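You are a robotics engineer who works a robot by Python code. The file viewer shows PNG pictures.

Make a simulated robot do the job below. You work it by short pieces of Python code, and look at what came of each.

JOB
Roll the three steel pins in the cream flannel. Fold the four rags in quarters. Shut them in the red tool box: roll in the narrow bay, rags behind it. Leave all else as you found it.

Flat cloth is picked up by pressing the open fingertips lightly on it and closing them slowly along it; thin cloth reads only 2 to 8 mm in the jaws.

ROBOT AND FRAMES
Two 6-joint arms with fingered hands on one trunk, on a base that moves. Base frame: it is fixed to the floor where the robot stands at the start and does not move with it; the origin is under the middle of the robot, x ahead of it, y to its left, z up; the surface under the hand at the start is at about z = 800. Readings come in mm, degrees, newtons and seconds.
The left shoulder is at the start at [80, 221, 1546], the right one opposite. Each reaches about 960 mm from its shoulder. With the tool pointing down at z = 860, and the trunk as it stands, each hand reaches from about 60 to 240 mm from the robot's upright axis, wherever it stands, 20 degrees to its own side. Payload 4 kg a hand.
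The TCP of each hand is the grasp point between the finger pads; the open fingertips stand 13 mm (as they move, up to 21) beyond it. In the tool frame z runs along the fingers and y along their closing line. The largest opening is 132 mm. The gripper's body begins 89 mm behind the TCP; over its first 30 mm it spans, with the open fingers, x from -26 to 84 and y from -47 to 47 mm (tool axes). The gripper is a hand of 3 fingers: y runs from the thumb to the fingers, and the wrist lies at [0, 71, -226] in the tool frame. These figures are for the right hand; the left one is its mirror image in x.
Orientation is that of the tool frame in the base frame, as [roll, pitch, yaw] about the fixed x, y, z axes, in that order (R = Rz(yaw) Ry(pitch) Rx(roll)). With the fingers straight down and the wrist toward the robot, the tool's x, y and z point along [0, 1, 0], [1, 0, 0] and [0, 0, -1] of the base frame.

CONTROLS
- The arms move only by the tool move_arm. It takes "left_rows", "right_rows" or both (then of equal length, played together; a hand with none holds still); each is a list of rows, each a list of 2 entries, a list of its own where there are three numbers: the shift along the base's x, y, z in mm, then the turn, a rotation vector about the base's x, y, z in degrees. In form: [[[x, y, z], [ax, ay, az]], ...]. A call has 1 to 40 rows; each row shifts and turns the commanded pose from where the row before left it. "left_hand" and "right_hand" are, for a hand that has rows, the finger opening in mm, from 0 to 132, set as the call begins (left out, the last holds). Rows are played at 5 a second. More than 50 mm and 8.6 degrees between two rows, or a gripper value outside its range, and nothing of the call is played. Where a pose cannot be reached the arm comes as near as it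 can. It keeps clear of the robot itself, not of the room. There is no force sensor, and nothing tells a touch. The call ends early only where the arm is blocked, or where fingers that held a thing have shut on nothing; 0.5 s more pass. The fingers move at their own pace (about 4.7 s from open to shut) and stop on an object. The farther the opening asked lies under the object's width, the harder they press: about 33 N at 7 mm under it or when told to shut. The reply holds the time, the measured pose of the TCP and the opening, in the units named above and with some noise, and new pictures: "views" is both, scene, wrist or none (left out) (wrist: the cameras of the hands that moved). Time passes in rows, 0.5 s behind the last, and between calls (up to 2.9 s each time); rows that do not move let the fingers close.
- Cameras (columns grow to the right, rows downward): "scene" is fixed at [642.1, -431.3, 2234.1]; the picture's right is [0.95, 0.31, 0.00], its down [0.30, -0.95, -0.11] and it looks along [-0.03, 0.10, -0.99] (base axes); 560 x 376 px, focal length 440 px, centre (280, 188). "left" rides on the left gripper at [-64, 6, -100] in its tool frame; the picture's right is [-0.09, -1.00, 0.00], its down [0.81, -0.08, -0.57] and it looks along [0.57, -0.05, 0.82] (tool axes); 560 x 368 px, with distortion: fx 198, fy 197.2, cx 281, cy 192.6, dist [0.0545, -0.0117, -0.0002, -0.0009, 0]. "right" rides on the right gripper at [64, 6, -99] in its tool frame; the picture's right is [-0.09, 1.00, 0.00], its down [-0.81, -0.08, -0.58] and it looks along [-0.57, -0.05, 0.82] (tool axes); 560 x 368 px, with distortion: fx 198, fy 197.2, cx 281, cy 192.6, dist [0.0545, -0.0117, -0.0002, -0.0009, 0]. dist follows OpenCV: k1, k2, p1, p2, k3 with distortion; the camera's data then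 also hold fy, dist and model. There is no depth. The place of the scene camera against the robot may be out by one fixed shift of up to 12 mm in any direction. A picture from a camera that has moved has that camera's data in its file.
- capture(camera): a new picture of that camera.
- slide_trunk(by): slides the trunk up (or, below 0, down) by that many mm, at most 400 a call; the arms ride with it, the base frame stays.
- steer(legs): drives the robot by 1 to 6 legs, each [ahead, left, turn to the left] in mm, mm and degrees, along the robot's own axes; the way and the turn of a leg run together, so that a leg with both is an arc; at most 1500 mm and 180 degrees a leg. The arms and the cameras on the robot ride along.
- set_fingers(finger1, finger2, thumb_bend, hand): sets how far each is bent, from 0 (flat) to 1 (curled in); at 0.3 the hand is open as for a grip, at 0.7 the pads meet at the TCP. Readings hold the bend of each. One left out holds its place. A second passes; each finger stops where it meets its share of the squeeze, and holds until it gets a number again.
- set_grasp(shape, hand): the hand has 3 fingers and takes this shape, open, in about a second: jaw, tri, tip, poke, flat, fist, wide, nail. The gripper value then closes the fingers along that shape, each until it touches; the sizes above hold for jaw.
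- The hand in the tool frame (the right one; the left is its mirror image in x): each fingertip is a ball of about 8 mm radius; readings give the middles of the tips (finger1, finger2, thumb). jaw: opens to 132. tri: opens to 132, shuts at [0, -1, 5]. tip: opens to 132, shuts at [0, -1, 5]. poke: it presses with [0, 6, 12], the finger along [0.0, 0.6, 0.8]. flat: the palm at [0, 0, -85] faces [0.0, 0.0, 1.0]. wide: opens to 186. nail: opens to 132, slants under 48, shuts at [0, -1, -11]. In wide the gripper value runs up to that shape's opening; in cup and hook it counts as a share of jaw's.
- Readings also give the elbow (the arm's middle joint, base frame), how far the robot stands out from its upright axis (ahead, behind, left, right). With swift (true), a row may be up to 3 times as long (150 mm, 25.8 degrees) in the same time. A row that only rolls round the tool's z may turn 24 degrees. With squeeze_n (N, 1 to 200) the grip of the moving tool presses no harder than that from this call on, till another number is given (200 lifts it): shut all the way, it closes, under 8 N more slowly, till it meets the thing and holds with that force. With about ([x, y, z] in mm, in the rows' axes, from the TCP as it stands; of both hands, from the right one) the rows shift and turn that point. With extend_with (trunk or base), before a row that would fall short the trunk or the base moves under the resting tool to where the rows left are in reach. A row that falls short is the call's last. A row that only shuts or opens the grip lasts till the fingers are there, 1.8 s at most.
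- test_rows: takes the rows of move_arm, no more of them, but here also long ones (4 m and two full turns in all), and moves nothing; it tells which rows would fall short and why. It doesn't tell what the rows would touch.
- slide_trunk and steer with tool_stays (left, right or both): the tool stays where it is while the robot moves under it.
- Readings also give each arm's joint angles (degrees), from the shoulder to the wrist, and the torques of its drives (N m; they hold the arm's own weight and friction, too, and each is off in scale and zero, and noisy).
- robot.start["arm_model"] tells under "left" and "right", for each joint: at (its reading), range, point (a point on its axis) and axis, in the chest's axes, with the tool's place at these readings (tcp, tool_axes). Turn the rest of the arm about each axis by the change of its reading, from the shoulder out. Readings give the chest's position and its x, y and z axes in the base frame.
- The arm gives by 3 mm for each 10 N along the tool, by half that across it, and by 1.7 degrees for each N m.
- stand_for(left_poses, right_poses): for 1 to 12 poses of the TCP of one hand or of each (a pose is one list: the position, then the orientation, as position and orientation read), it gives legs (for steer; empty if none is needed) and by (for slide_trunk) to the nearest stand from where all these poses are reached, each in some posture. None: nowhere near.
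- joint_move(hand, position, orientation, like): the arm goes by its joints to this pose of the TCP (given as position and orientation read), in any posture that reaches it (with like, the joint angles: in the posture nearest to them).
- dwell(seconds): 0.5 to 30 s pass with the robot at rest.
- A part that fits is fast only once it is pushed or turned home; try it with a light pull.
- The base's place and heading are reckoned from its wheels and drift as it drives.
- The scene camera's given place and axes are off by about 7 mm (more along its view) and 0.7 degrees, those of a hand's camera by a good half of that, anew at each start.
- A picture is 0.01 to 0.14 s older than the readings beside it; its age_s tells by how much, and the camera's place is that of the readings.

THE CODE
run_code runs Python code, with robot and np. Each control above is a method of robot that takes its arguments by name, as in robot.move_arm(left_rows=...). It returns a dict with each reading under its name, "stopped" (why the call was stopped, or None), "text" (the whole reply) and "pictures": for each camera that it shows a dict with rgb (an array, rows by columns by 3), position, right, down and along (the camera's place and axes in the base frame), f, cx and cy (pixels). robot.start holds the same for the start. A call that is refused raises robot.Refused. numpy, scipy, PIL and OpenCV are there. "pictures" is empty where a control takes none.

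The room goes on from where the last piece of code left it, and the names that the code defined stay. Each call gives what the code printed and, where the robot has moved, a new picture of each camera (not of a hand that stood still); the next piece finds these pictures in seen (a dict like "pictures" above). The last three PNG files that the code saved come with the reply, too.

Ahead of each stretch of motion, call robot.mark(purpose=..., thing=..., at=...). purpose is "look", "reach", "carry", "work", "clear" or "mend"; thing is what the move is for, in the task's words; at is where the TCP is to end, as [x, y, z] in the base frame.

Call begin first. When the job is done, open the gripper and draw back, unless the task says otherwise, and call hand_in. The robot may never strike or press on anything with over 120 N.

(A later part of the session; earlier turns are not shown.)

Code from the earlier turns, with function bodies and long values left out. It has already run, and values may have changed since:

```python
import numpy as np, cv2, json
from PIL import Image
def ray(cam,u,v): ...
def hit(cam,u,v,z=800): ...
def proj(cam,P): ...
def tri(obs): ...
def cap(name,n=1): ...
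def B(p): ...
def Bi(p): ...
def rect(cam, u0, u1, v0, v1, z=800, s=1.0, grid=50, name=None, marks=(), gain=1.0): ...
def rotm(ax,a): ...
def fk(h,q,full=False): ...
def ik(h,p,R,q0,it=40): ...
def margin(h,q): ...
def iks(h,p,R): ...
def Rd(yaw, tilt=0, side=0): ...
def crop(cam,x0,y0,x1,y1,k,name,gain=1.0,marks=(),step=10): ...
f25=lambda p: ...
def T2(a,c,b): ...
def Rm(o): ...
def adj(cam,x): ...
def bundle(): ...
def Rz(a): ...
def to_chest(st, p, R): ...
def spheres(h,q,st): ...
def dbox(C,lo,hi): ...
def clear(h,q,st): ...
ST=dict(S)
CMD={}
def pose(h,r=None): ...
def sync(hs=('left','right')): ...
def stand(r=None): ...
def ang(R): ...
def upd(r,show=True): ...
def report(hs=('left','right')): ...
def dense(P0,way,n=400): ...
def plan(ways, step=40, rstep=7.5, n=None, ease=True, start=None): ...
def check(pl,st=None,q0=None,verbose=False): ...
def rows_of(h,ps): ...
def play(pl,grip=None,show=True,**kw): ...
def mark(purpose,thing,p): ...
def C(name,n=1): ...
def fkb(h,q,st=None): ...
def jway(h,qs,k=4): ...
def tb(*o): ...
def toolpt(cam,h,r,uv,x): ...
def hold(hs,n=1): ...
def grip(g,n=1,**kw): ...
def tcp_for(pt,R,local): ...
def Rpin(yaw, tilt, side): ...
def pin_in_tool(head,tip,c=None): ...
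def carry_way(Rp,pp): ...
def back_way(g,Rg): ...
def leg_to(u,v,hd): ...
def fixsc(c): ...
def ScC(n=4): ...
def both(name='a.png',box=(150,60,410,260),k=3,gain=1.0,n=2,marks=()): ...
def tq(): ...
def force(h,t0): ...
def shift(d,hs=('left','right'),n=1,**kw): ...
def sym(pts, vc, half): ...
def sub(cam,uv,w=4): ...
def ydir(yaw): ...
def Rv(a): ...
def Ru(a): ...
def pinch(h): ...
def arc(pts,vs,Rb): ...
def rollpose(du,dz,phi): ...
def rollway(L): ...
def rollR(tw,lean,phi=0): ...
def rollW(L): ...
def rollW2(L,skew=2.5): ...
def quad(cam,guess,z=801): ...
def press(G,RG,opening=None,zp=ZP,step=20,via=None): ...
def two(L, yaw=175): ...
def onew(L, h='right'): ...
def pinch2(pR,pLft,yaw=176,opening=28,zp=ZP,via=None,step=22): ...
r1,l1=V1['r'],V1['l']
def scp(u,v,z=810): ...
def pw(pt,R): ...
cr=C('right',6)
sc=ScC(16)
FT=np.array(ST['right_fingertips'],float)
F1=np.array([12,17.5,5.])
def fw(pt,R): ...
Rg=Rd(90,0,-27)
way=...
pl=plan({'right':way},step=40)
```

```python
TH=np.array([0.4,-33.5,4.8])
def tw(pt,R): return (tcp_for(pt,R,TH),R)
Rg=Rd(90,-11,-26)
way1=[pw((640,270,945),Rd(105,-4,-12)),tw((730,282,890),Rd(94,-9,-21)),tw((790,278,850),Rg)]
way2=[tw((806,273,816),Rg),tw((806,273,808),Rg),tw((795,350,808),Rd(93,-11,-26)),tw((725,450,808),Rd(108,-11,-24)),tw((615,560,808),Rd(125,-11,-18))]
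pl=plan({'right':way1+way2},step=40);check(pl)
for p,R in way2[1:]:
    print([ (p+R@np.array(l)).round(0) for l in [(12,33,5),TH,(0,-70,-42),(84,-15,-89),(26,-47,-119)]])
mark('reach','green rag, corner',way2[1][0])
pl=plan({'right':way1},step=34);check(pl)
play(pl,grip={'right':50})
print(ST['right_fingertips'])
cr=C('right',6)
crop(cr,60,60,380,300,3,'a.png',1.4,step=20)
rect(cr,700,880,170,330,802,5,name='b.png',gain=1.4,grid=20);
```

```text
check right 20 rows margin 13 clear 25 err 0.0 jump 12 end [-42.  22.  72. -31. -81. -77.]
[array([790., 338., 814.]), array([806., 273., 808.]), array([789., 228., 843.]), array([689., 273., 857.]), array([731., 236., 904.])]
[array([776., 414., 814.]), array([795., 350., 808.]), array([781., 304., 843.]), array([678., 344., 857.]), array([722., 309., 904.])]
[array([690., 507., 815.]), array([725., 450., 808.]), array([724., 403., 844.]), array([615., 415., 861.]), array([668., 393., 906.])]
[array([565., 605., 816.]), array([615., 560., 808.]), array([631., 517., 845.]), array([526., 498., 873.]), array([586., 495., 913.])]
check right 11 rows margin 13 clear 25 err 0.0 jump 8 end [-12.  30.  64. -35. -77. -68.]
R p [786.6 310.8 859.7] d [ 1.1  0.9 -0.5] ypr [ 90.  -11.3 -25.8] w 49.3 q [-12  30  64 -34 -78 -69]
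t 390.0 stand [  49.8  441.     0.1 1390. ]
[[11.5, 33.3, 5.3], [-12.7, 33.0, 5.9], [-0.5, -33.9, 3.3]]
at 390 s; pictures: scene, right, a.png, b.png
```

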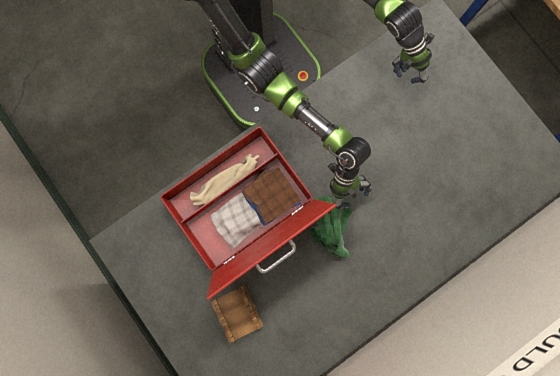

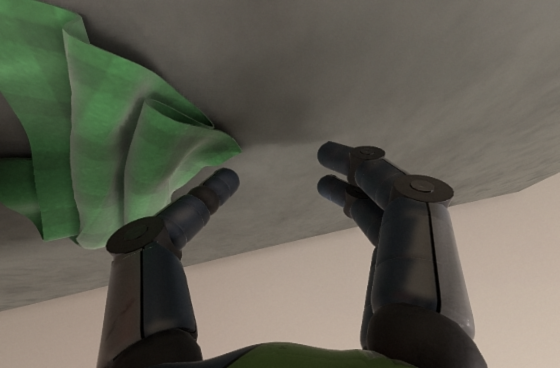

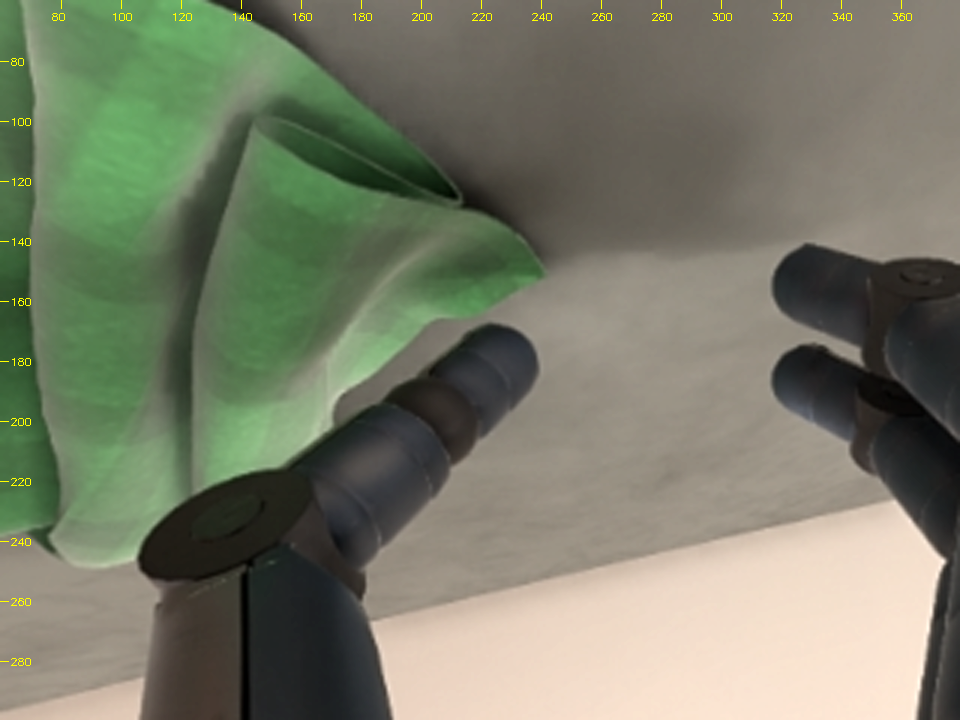

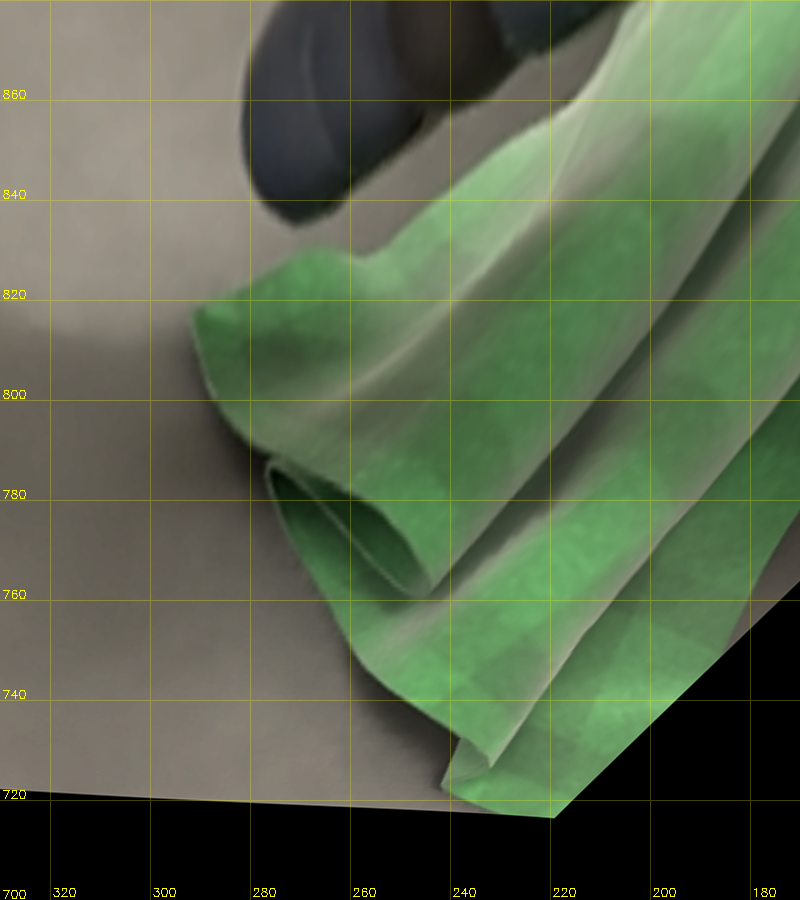

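```python
TH=np.array([-0.5,-33.9,3.3])
pl=plan({'right':[tw((808,275,826),Rg),tw((810,273.5,813),Rg)]},step=14)
pl['right']+= [tw((810,273.5,809.5),Rg),tw((810,273.5,807.5),Rg)]
check(pl);play(pl)
way=[tw((808,345,807.5),Rd(92,-11,-26)),tw((745,445,807.5),Rd(106,-11,-24)),tw((640,565,807.5),Rd(122,-11,-19))]
pl=plan({'right':way},step=22);check(pl)
mark('carry','green rag, to the work area',pl['right'][-1][0])
p1={'right':pl['right'][:6]};p2={'right':pl['right'][6:]}
play(p1)
cr=C('right',2);crop(cr,0,0,380,300,3,'a.png',1.4,step=20)
rect(ScC(3),660,960,110,420,810,3,name='c.png',gain=1.5,grid=20);
```

```text
check right 7 rows margin 39 clear 26 err 0.0 jump 5 end [-11.  35.  47. -36. -68. -62.]
R p [807.  305.6 820. ] d [ 1.7 -0.6  4. ] ypr [ 90.1 -10.7 -26.1] w 49.0 q [-11  36  48 -37 -68 -63]
t 391.7 stand [  49.8  441.1    0.1 1390.1]
check right 18 rows margin 36 clear 38 err 0.0 jump 4 end [-41.  26.  65. -32. -79. -73.]
R p [787.7 417.  820.6] d [ 3.4 -0.5  4.6] ypr [ 96.6 -10.4 -26. ] w 47.6 q [-21  37  46 -38 -70 -59]
t 393.5 stand [  49.9  441.1    0.1 1390. ]
at 394 s; pictures: scene, right, a.png, c.png
```

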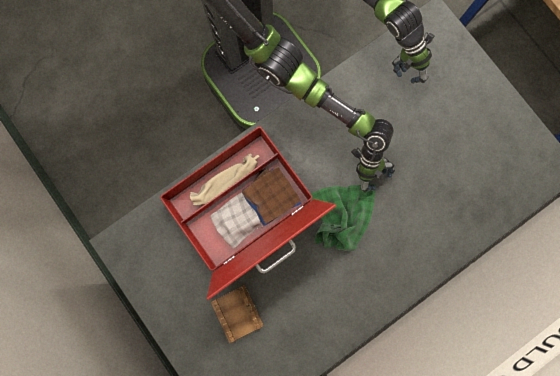

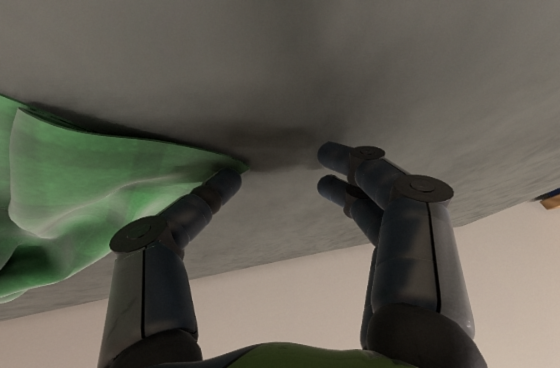

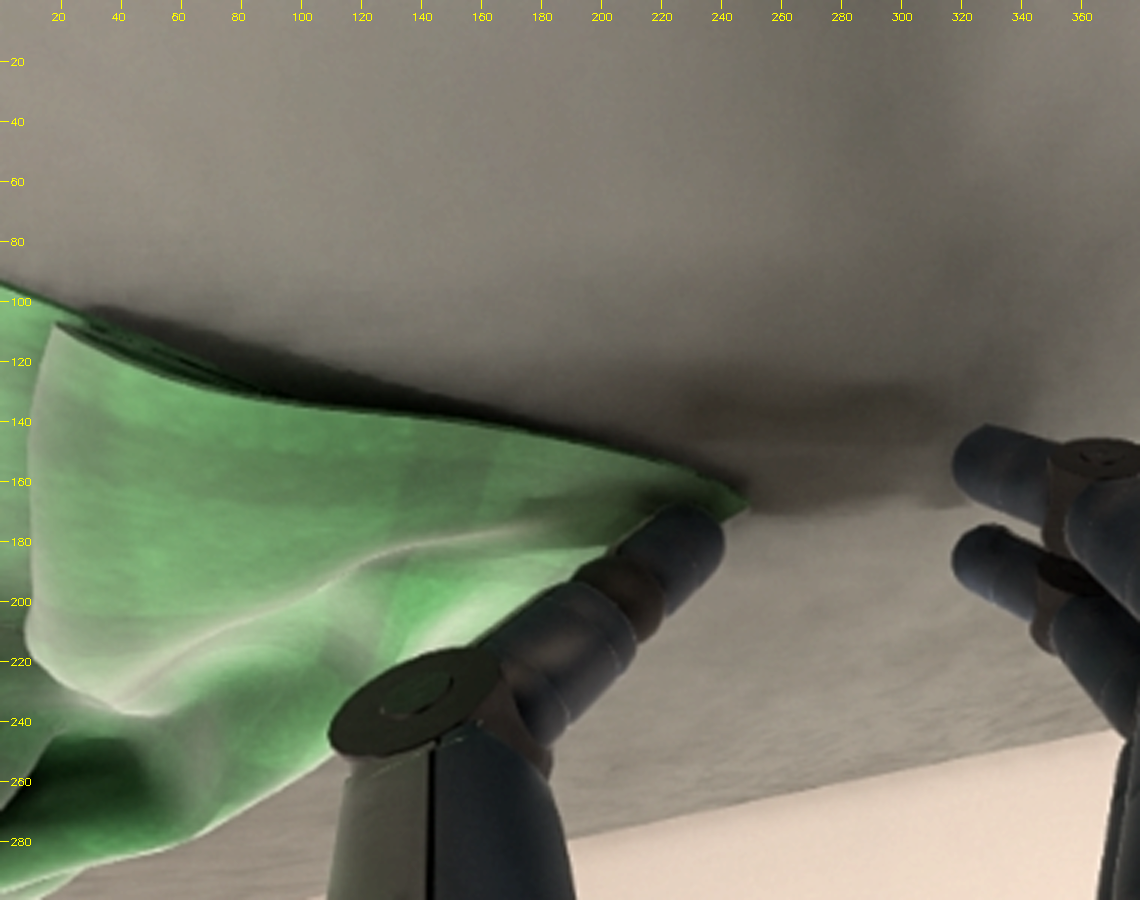

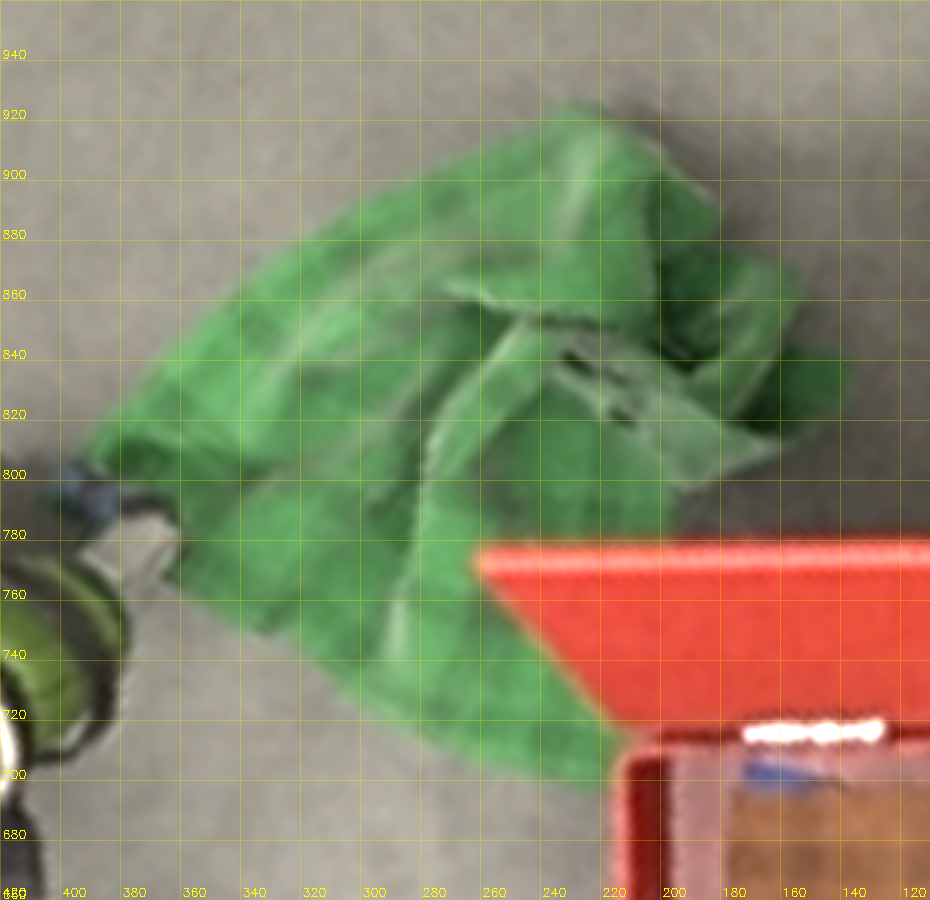

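```python
way=[tw((745,455,809),Rd(107,-11,-24)),tw((665,585,809),Rd(122,-11,-20))]
pl=plan({'right':way,'left':[pw((590,715,897),Rv(8)@Rd(-170)),pw((612,760,895),Rv(8)@Rd(-172))]},step=22);check(pl)
play(pl)
cl=C('left',3);crop(cl,200,180,460,368,4,'a.png',1.3,step=20)
rect(ScC(6),600,940,240,660,806,2.6,name='c.png',gain=1.5,grid=20);
```

```text
check right 13 rows margin 40 clear 135 err 0.0 jump 3 end [-41.  32.  56. -33. -75. -71.]
check left 13 rows margin 0 clear 445 err 71.7 jump 2 end [  13.    4.  109.    5.  -65. -172.]
R p [744.2 471.8 821.3] d [  99.7 -138.8    3.3] ypr [105.3 -10.5 -24.5] w 49.3 q [-26  32  55 -36 -72 -66]
L p [584.5 701.1 901.5] d [-25.7 -58.8   1.2] ypr [-169.4    7.7    1.5] w 29.0 q [   4   -2  115   -4  -66 -173]
t 394.9 stand [  49.8  441.     0.1 1390.1]
at 395 s; pictures: scene, right, left, a.png, c.png
```

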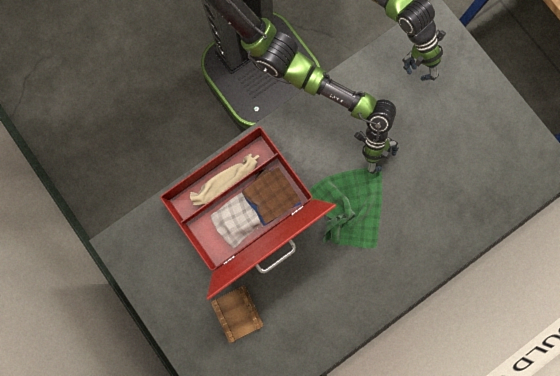

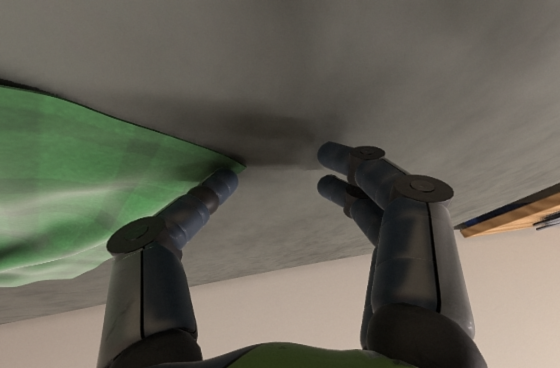

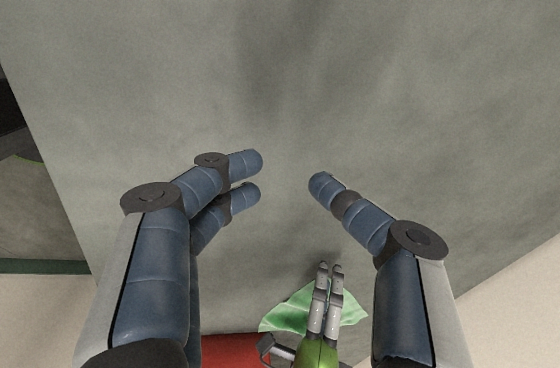

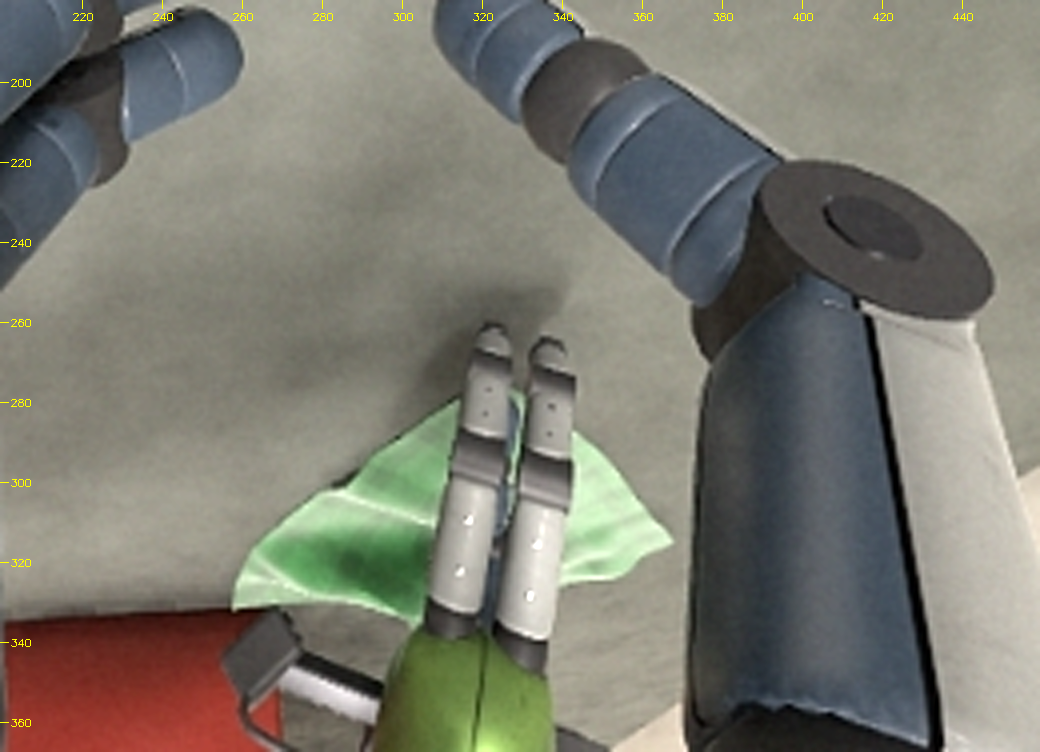

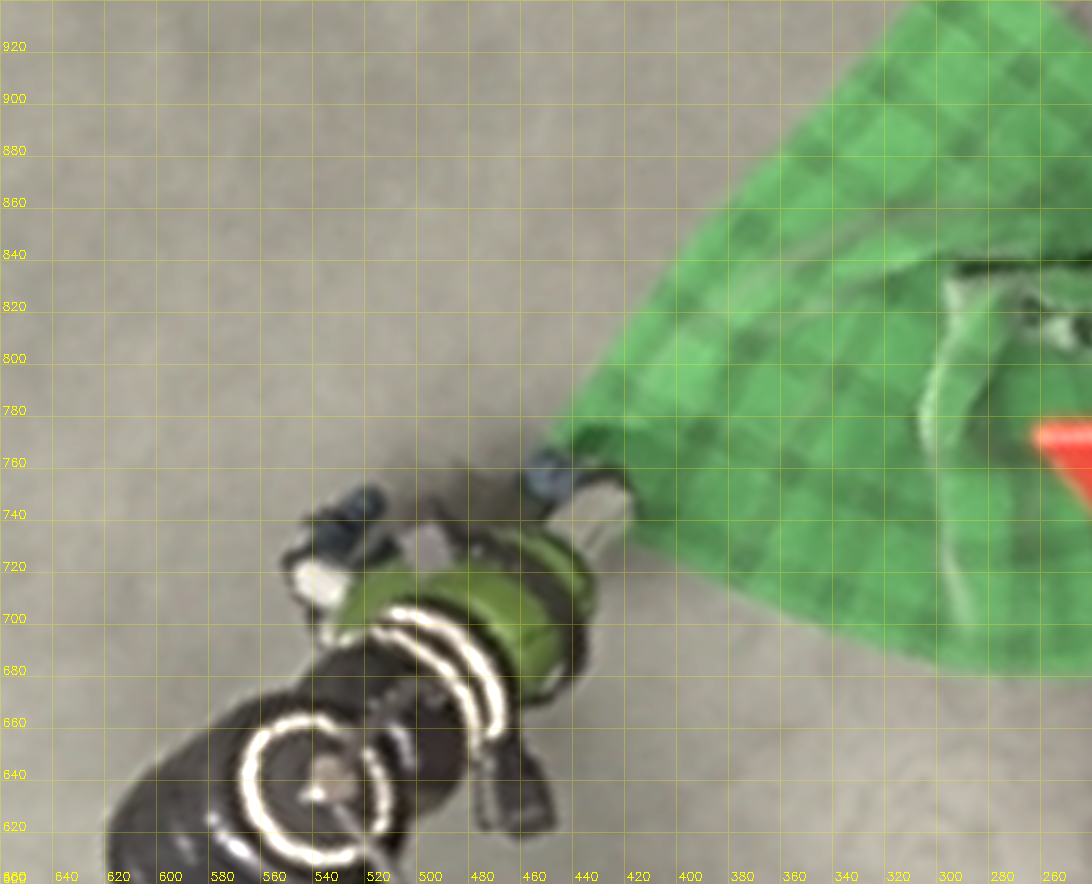

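```python
def resync(pl):
    for h,ps in pl.items():
        p,R=pose(h);i=int(np.argmin([np.linalg.norm((q-p)[:2]) for q,_ in ps]));CMD[h]=ps[i];print(h,i,ps[i][0],p)
resync(pl)
sync(['left'])
def ok(pl,**kw):
    import io,contextlib
    b=io.StringIO()
    with contextlib.redirect_stdout(b): check(pl,**kw)
    s=b.getvalue();print(s,end='')
    for l in s.splitlines():
        if l.startswith('check'):
            assert float(l.split('err')[1].split()[0])<1.5,'out of reach'
    return pl
way=[tw((712,510,809),Rd(113,-11,-23)),tw((665,590,809),Rd(122,-11,-20))]
pl=ok(plan({'right':way,'left':[pw((600,725,897),Rv(8)@Rd(-164)),pw((620,755,895),Rv(8)@Rd(-160))]},step=22))
play(pl)
cl=C('left',3);crop(cl,160,180,460,368,4,'a.png',1.3,step=20)
rect(ScC(6),600,960,240,660,806,2.6,name='c.png',gain=1.5,grid=20);
```

```text
right 3 [740.7 472.4 817.5] [744.2 471.8 821.3]
left 2 [581.7 698.6 901.8] [584.5 701.1 901.5]
check right 10 rows margin 40 clear 169 err 0.0 jump 2 end [-41.  32.  54. -33. -75. -70.]
check left 10 rows margin 0 clear 453 err 4.3 jump 1 end [  10.    4.  108.   -6.  -65. -169.]
Traceback (most recent call last):
  File "code127", line 16, in <module>
    pl=ok(plan({'right':way,'left':[pw((600,725,897),Rv(8)@Rd(-164)),pw((620,755,895),Rv(8)@Rd(-160))]},step=22))
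  File "code127", line 13, in ok
    assert float(l.split('err')[1].split()[0])<1.5,'out of reach'
           ^^^^^^^^^^^^^^^^^^^^^^^^^^^^^^^^^^^^^^^
AssertionError: out of reach
at 395 s; pictures: none, as the robot has not moved
```

```python
pl=ok(plan({'right':way,'left':[pw((602,716,897),Rv(8)@Rd(-160)),pw((625,745,895),Rv(8)@Rd(-157))]},step=22))
play(pl)
cl=C('left',3);crop(cl,160,180,460,368,4,'a.png',1.3,step=20)
rect(ScC(6),600,960,240,660,806,2.6,name='c.png',gain=1.5,grid=20);
```

```text
check right 10 rows margin 40 clear 169 err 0.0 jump 2 end [-41.  32.  54. -33. -75. -70.]
check left 10 rows margin 0 clear 450 err 0.0 jump 3 end [   8.    5.  107.  -10.  -66. -164.]
R p [647.6 616.  820.9] d [3.1 0.3 2.9] ypr [122.2 -10.3 -20. ] w 49.3 q [-41  32  55 -34 -75 -71]
L p [623.8 745.1 900.2] d [ 0.5  0.5 -0.1] ypr [-157.     7.5    3.1] w 29.0 q [   7    5  107  -10  -66 -163]
t 397.5 stand [  49.8  441.     0.1 1390. ]
at 398 s; pictures: scene, right, left, a.png, c.png
```

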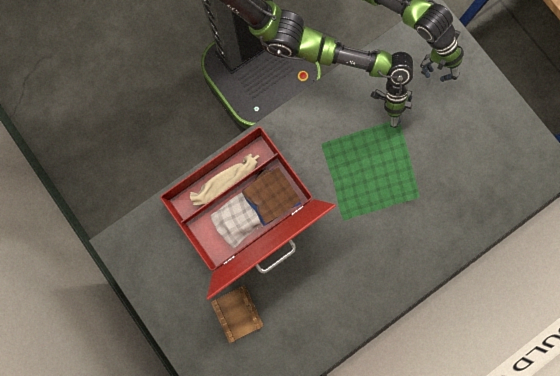

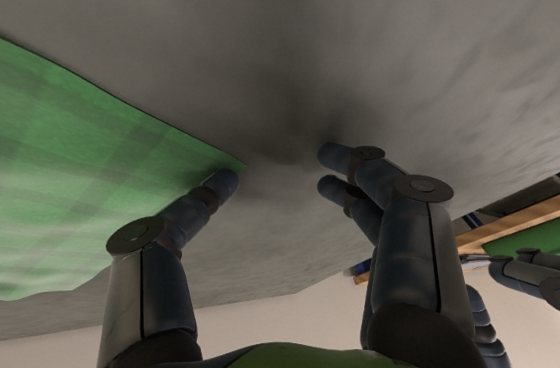

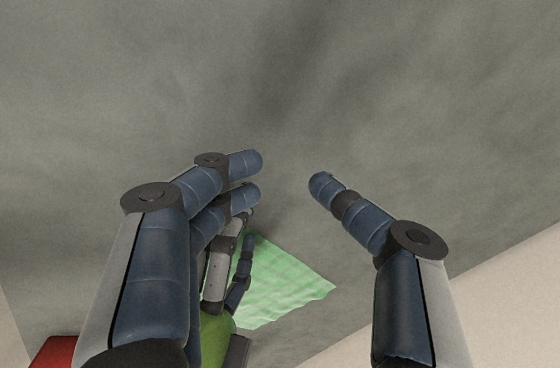

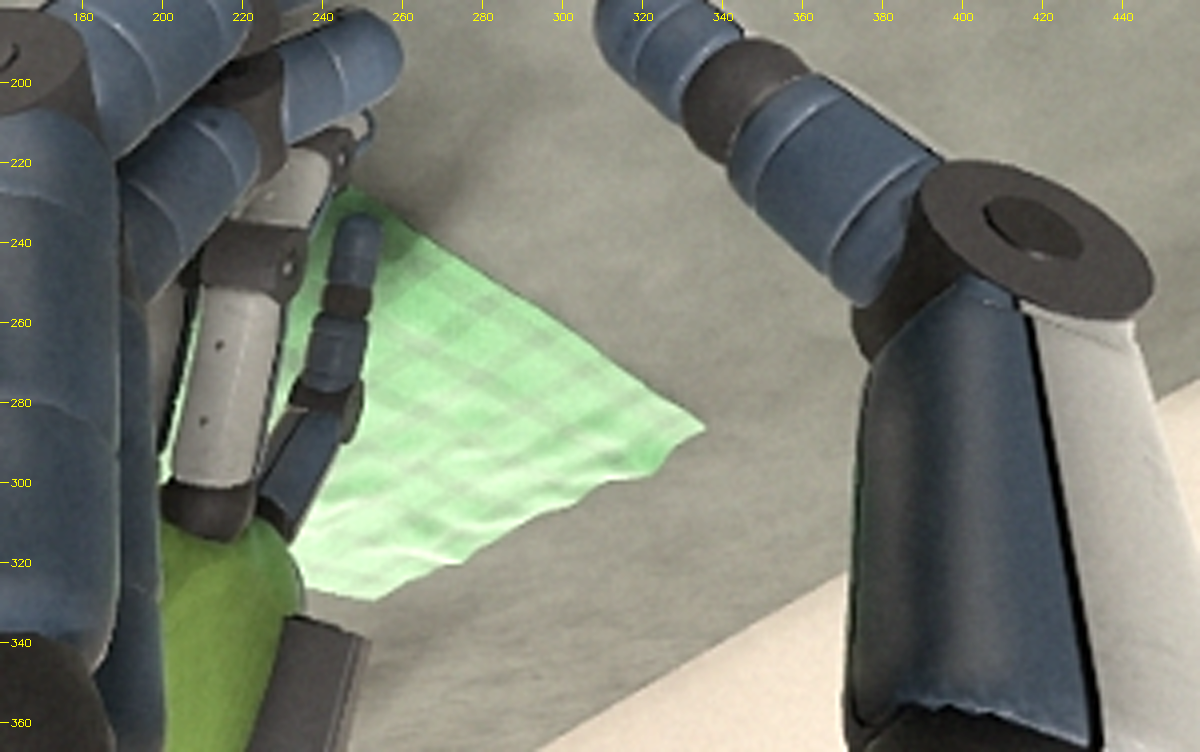

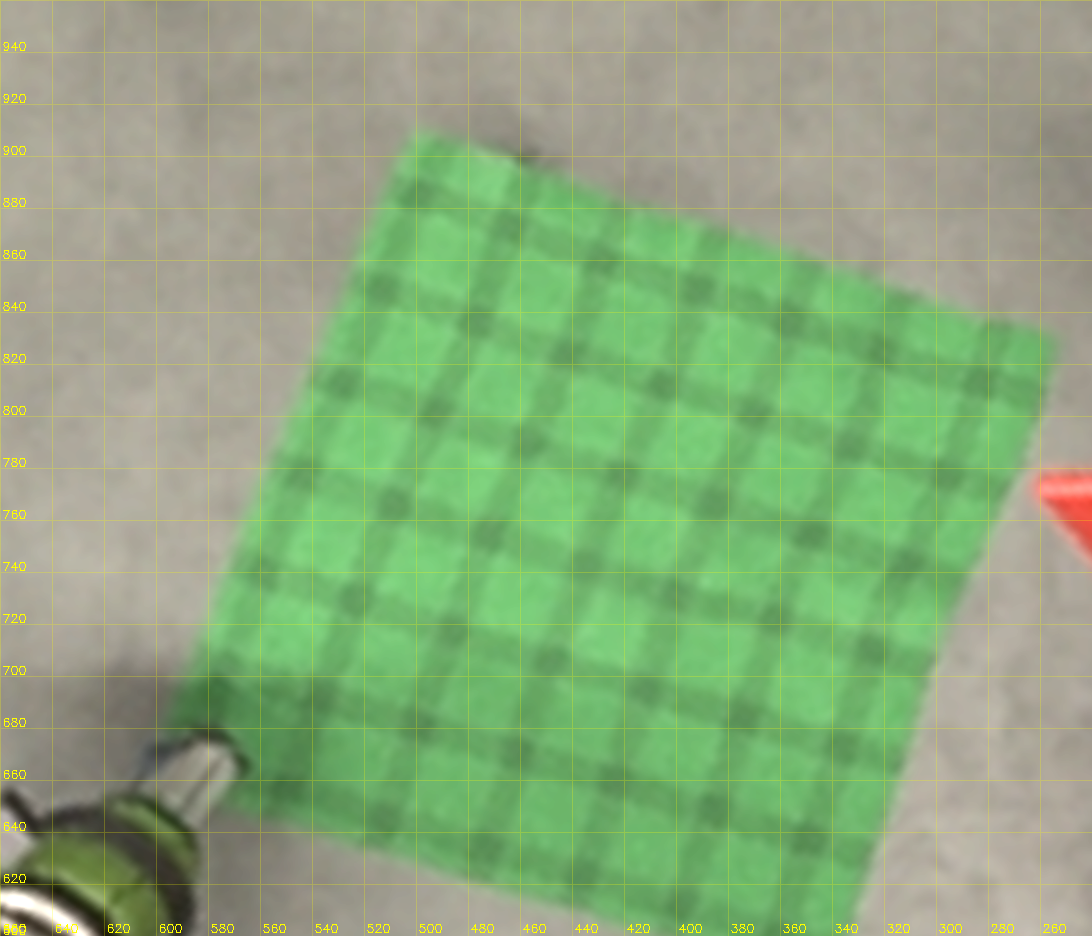

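```python
way=[tw((615,592,809),Rd(124,-11,-18)),tw((568,592,809),Rd(126,-11,-16))]
pl=ok(plan({'right':way},step=20))
play(pl)
rect(ScC(6),500,900,260,680,802,2.4,name='c.png',gain=1.5,grid=20);
```

```text
check right 7 rows margin 29 clear 221 err 0.0 jump 4 end [-48.  21.  73. -32. -86. -74.]
R p [550.1 618.  821.3] d [3.8 1.4 3.1] ypr [126.2 -10.4 -16.2] w 49.3 q [-47  21  74 -32 -86 -75]
t 399.4 stand [  49.8  441.     0.1 1390. ]
at 399 s; pictures: scene, right, c.png
```

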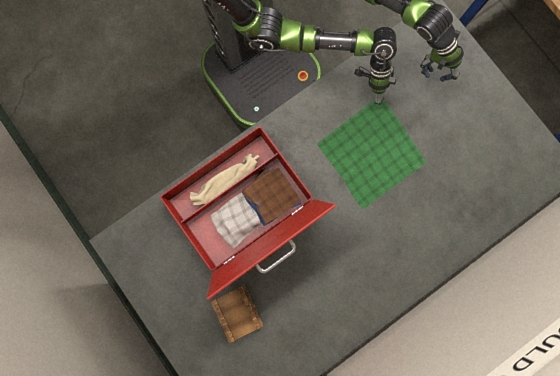

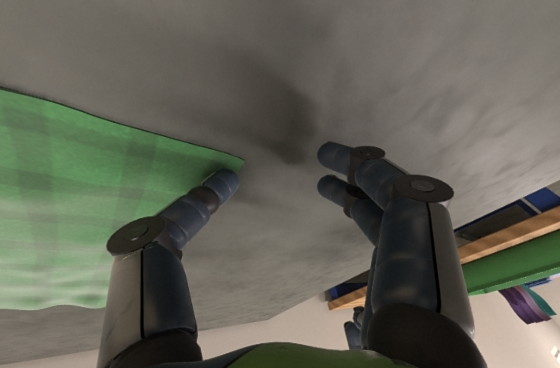

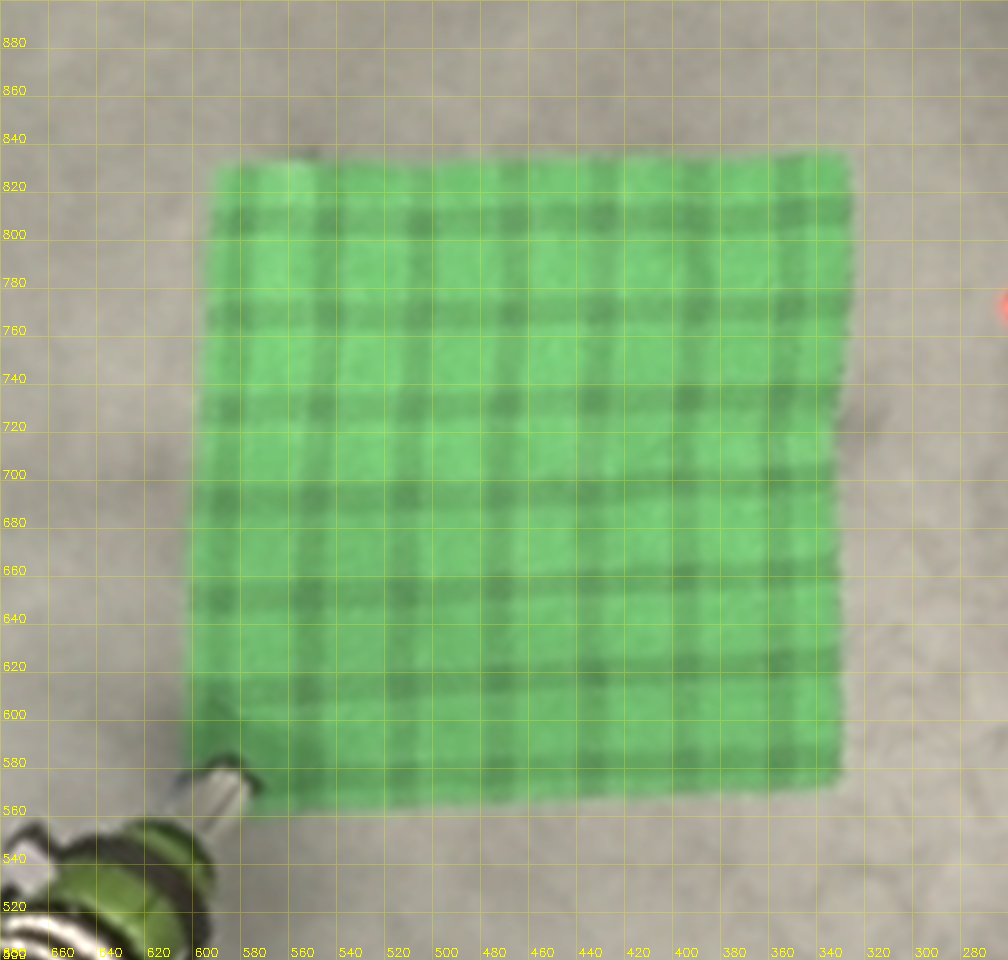

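```python
E=two([(690,463,858,117,3,-3)],176)
W={'right':[tw((572,586,835),Rd(127,-9,-15)),pw((625,480,880),Rv(6)@Rd(152))]+E['right'],
   'left':[pw((628,738,895),Rv(8)@Rd(-158)),pw((660,670,885),Rv(6)@Rd(-165))]+E['left']}
pl=ok(plan(W,step=36))
mark('reach','green rag, middle line',(698,346,813))
play(pl,grip={'right':28,'left':28})
cr=C('right',4);cl=C('left',4)
a=rect(cl,530,860,300,630,802,2.5,gain=1.1,grid=20);b=rect(cr,530,860,300,630,802,2.5,gain=1.4,grid=20)
Image.fromarray(np.hstack([a,b])).save('b.png')
```

```text
check right 11 rows margin 14 clear 67 err 0.0 jump 10 end [ -15.   18.   84.  -15.  -62. -158.]
check left 11 rows margin 8 clear 329 err 0.0 jump 3 end [ -10.   16.   88.  -11.  -62. -164.]
R p [693.3 346.2 862.7] d [ 1.6  0.1 -0.7] ypr [175.8   2.8  -0.1] w 28.0 q [ -15   19   84  -15  -62 -158]
L p [686.  580.1 863.1] d [ 0.3  0.2 -0.3] ypr [-175.8    3.4    0. ] w 29.0 q [ -11   16   88  -12  -62 -164]
t 402.5 stand [  49.8  441.     0.1 1390. ]
at 403 s; pictures: scene, right, left, b.png
```

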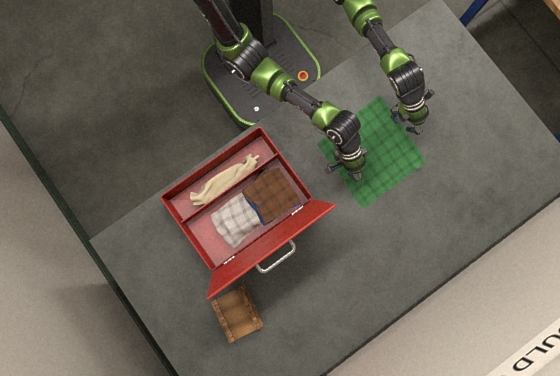

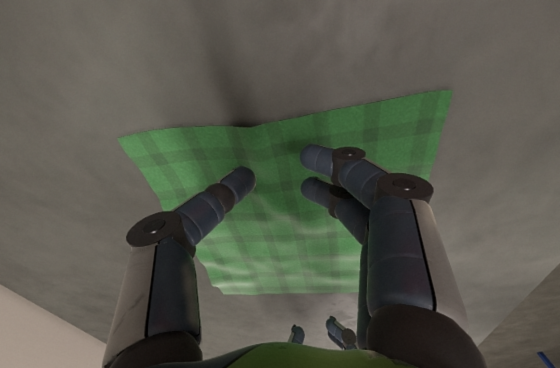

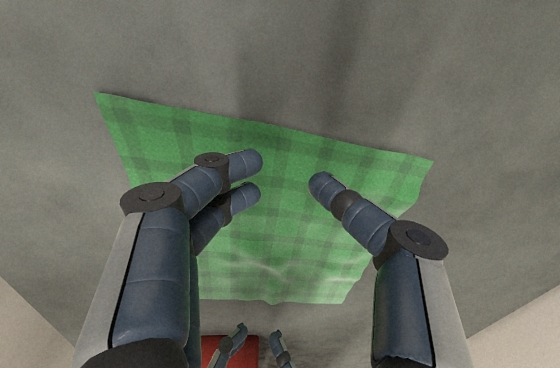

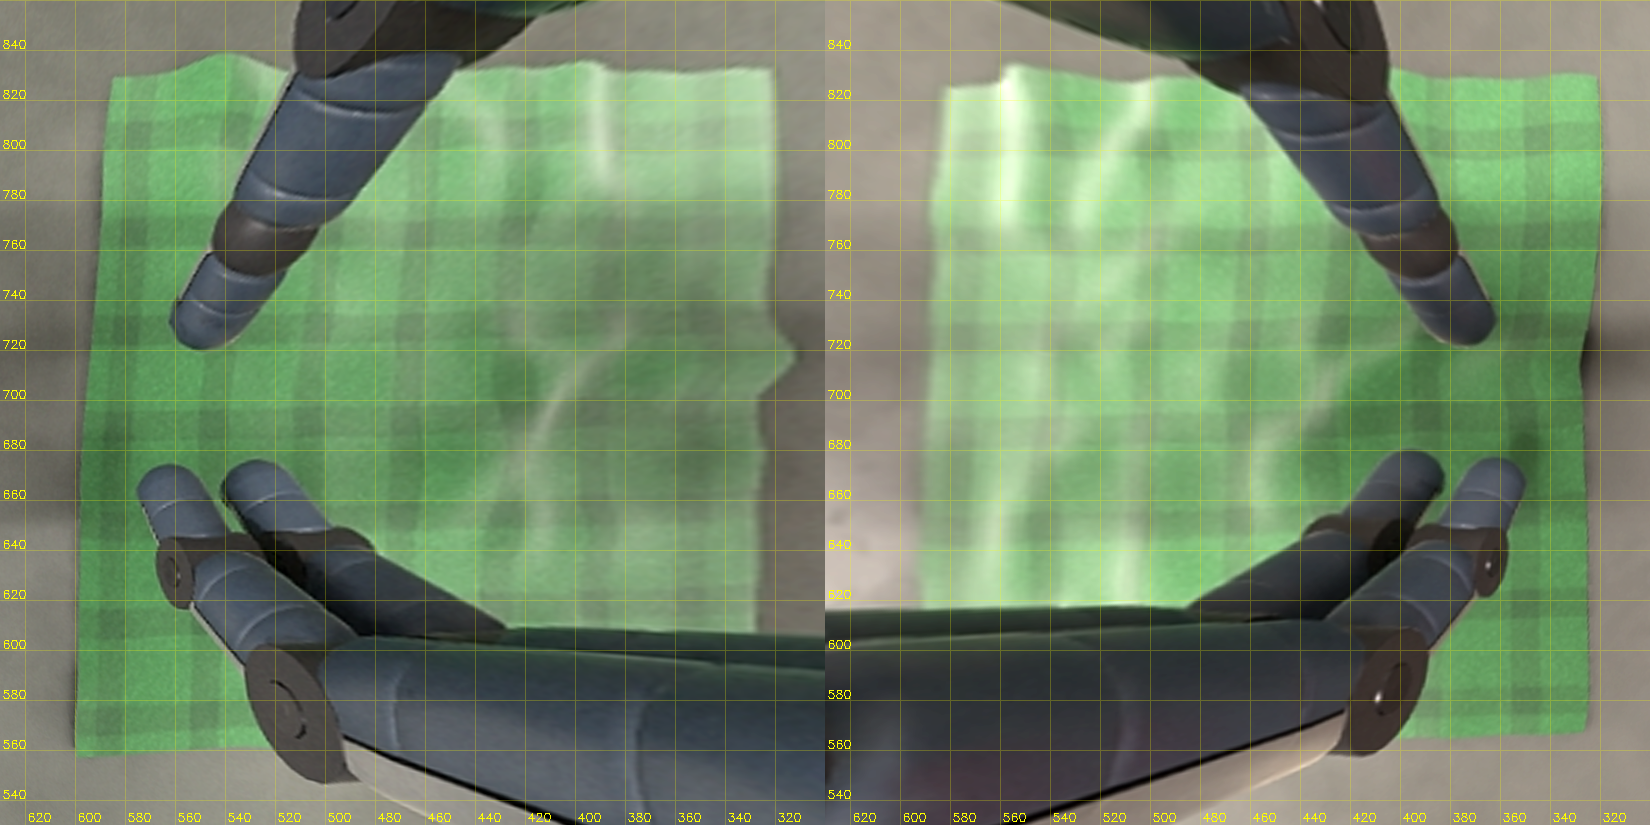

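```python
pinch2((698.5,344.5),(693,578),opening=None,step=18)
grip({'left':0,'right':0},4,squeeze_n=20)
mark('work','green rag, first fold',(578,348,826))
pl=ok(plan(two([(698,462,845,116.8,3,-2),(706,464,895,116.8,6,-1)],176),step=20))
play(pl)
both('b.png',(100,30,460,330),2,1.3)
```

```text
check right 7 rows margin 14 clear 56 err 0.0 jump 3 end [ -15.   21.   73.  -14.  -56. -157.]
check left 7 rows margin 8 clear 318 err 0.0 jump 3 end [ -10.   18.   76.  -11.  -56. -163.]
R p [699.2 344.7 814.9] d [1.7 0.2 2.1] ypr [175.8   0.3  -0.1] w 28.3 q [ -14   21   73  -14  -56 -157]
L p [691.9 578.7 814.6] d [-0.1  0.8  1.8] ypr [-175.8    0.5   -0.2] w 29.0 q [ -11   18   77  -12  -56 -162]
t 404.5 stand [  49.8  441.     0.1 1390.1]
L p [692.3 578.5 815. ] d [0.3 0.6 2.2] ypr [-175.8    0.6   -0.2] w 0.0 q [ -11   18   77  -12  -56 -162]
R p [699.7 345.5 815.1] d [2.2 0.9 2.3] ypr [175.8   0.1   0.2] w 0.0 q [ -14   21   73  -15  -56 -157]
t 407.3 stand [  49.8  441.     0.1 1390. ]
check right 7 rows margin 13 clear 57 err 0.0 jump 3 end [ -15.   20.   88.  -15.  -64. -159.]
check left 7 rows margin 7 clear 319 err 0.0 jump 3 end [ -10.   18.   91.  -11.  -64. -165.]
R p [706.8 348.1 899.4] d [ 1.4  0.8 -1. ] ypr [175.9   5.9  -0.2] w 0.0 q [ -15   20   88  -15  -64 -159]
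L p [704.2 581.5 900. ] d [ 0.8  0.7 -0.4] ypr [-175.8    5.9    0.2] w 0.0 q [ -10   18   91  -12  -64 -165]
t 409.1 stand [  49.8  441.     0.1 1390. ]
at 409 s; pictures: scene, right, left, b.png
```

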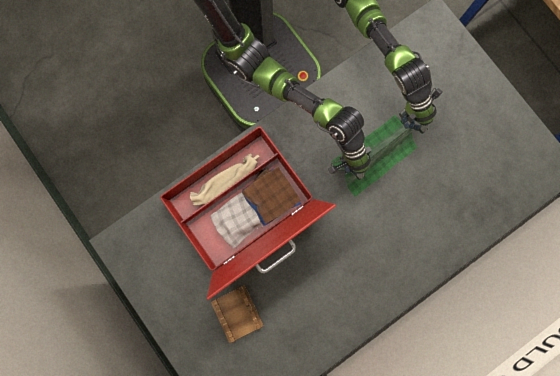

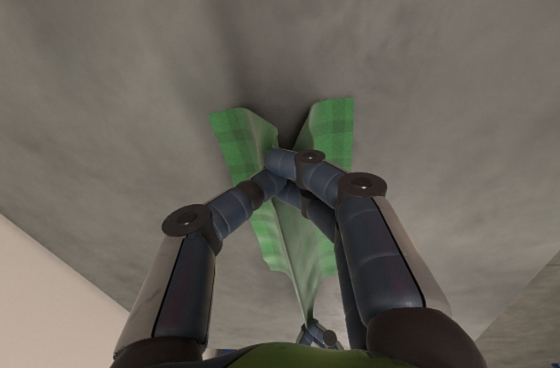

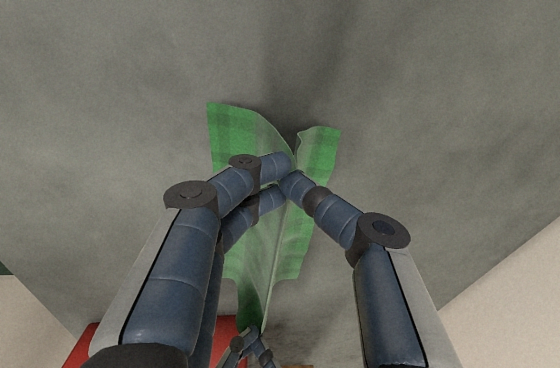

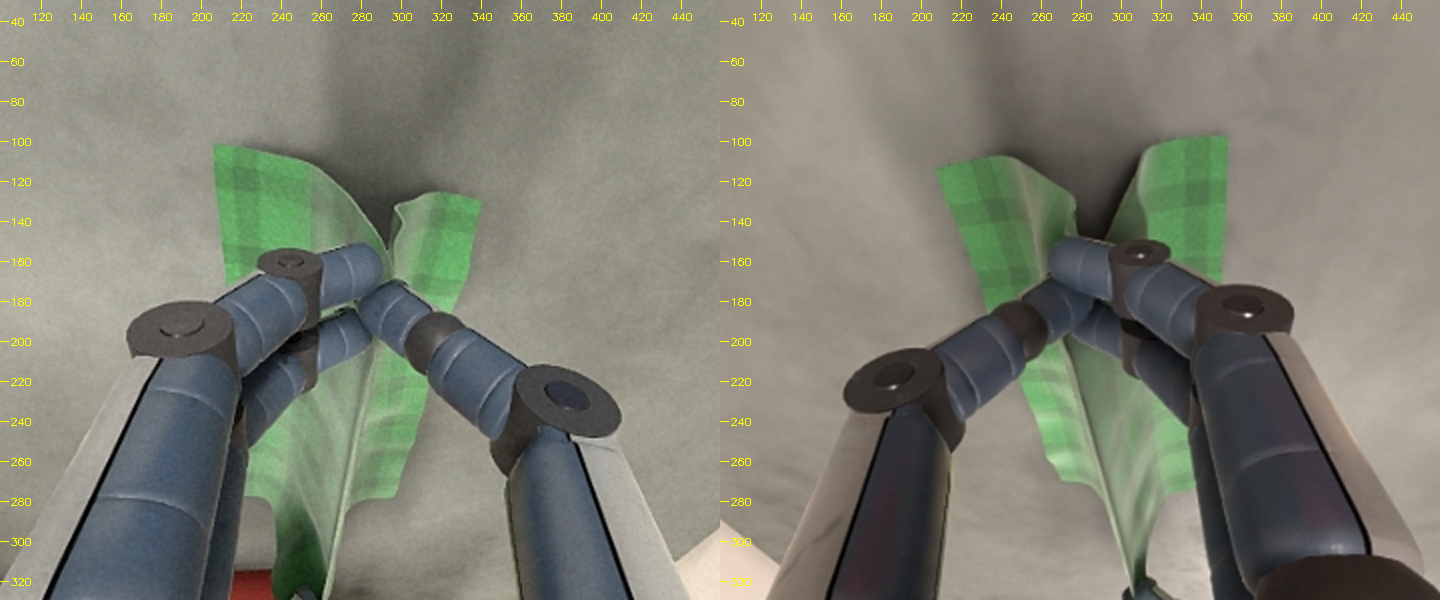

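```python
vc=468
pl=ok(plan(two([(716,466,935,117,7,0),(724,vc,958,117.3,8,0)],176),step=18))
play(pl,show=False)
LD=[(718,vc,936,117.3,9),(685,vc,910,117.3,14),(646,vc,881,117.3,22),(609,vc,845,117.3,33),(576,vc,821,117.3,40)]
pl=ok(plan(two(LD,176),step=17))
play(pl)
both('b.png',(140,60,420,330),3,1.2)
rect(ScC(4),520,780,290,650,802,2.5,name='a.png',gain=1.3,grid=20);
```

```text
check right 6 rows margin 11 clear 67 err 0.0 jump 1 end [ -16.   23.   92.  -15.  -70. -161.]
check left 6 rows margin 5 clear 330 err 0.0 jump 1 end [  -9.   22.   95.  -10.  -70. -167.]
check right 14 rows margin 11 clear 60 err 0.0 jump 12 end [-30. -15. 100. -79. -32. -94.]
check left 14 rows margin 5 clear 321 err 0.0 jump 14 end [-18. -18. 103. -76. -21. -99.]
R p [572.8 351.  823.9] d [ 1.1  0.2 -0.7] ypr [177.   39.7  -2.3] w 0.0 q [-29 -15 100 -78 -32 -95]
L p [571.3 585.3 824.6] d [-0.4  0.   0. ] ypr [-176.7   40.1    2.6] w 0.0 q [-19 -18 103 -77 -22 -98]
t 414.5 stand [  49.8  441.     0.1 1390. ]
at 415 s; pictures: scene, right, left, b.png, a.png
```

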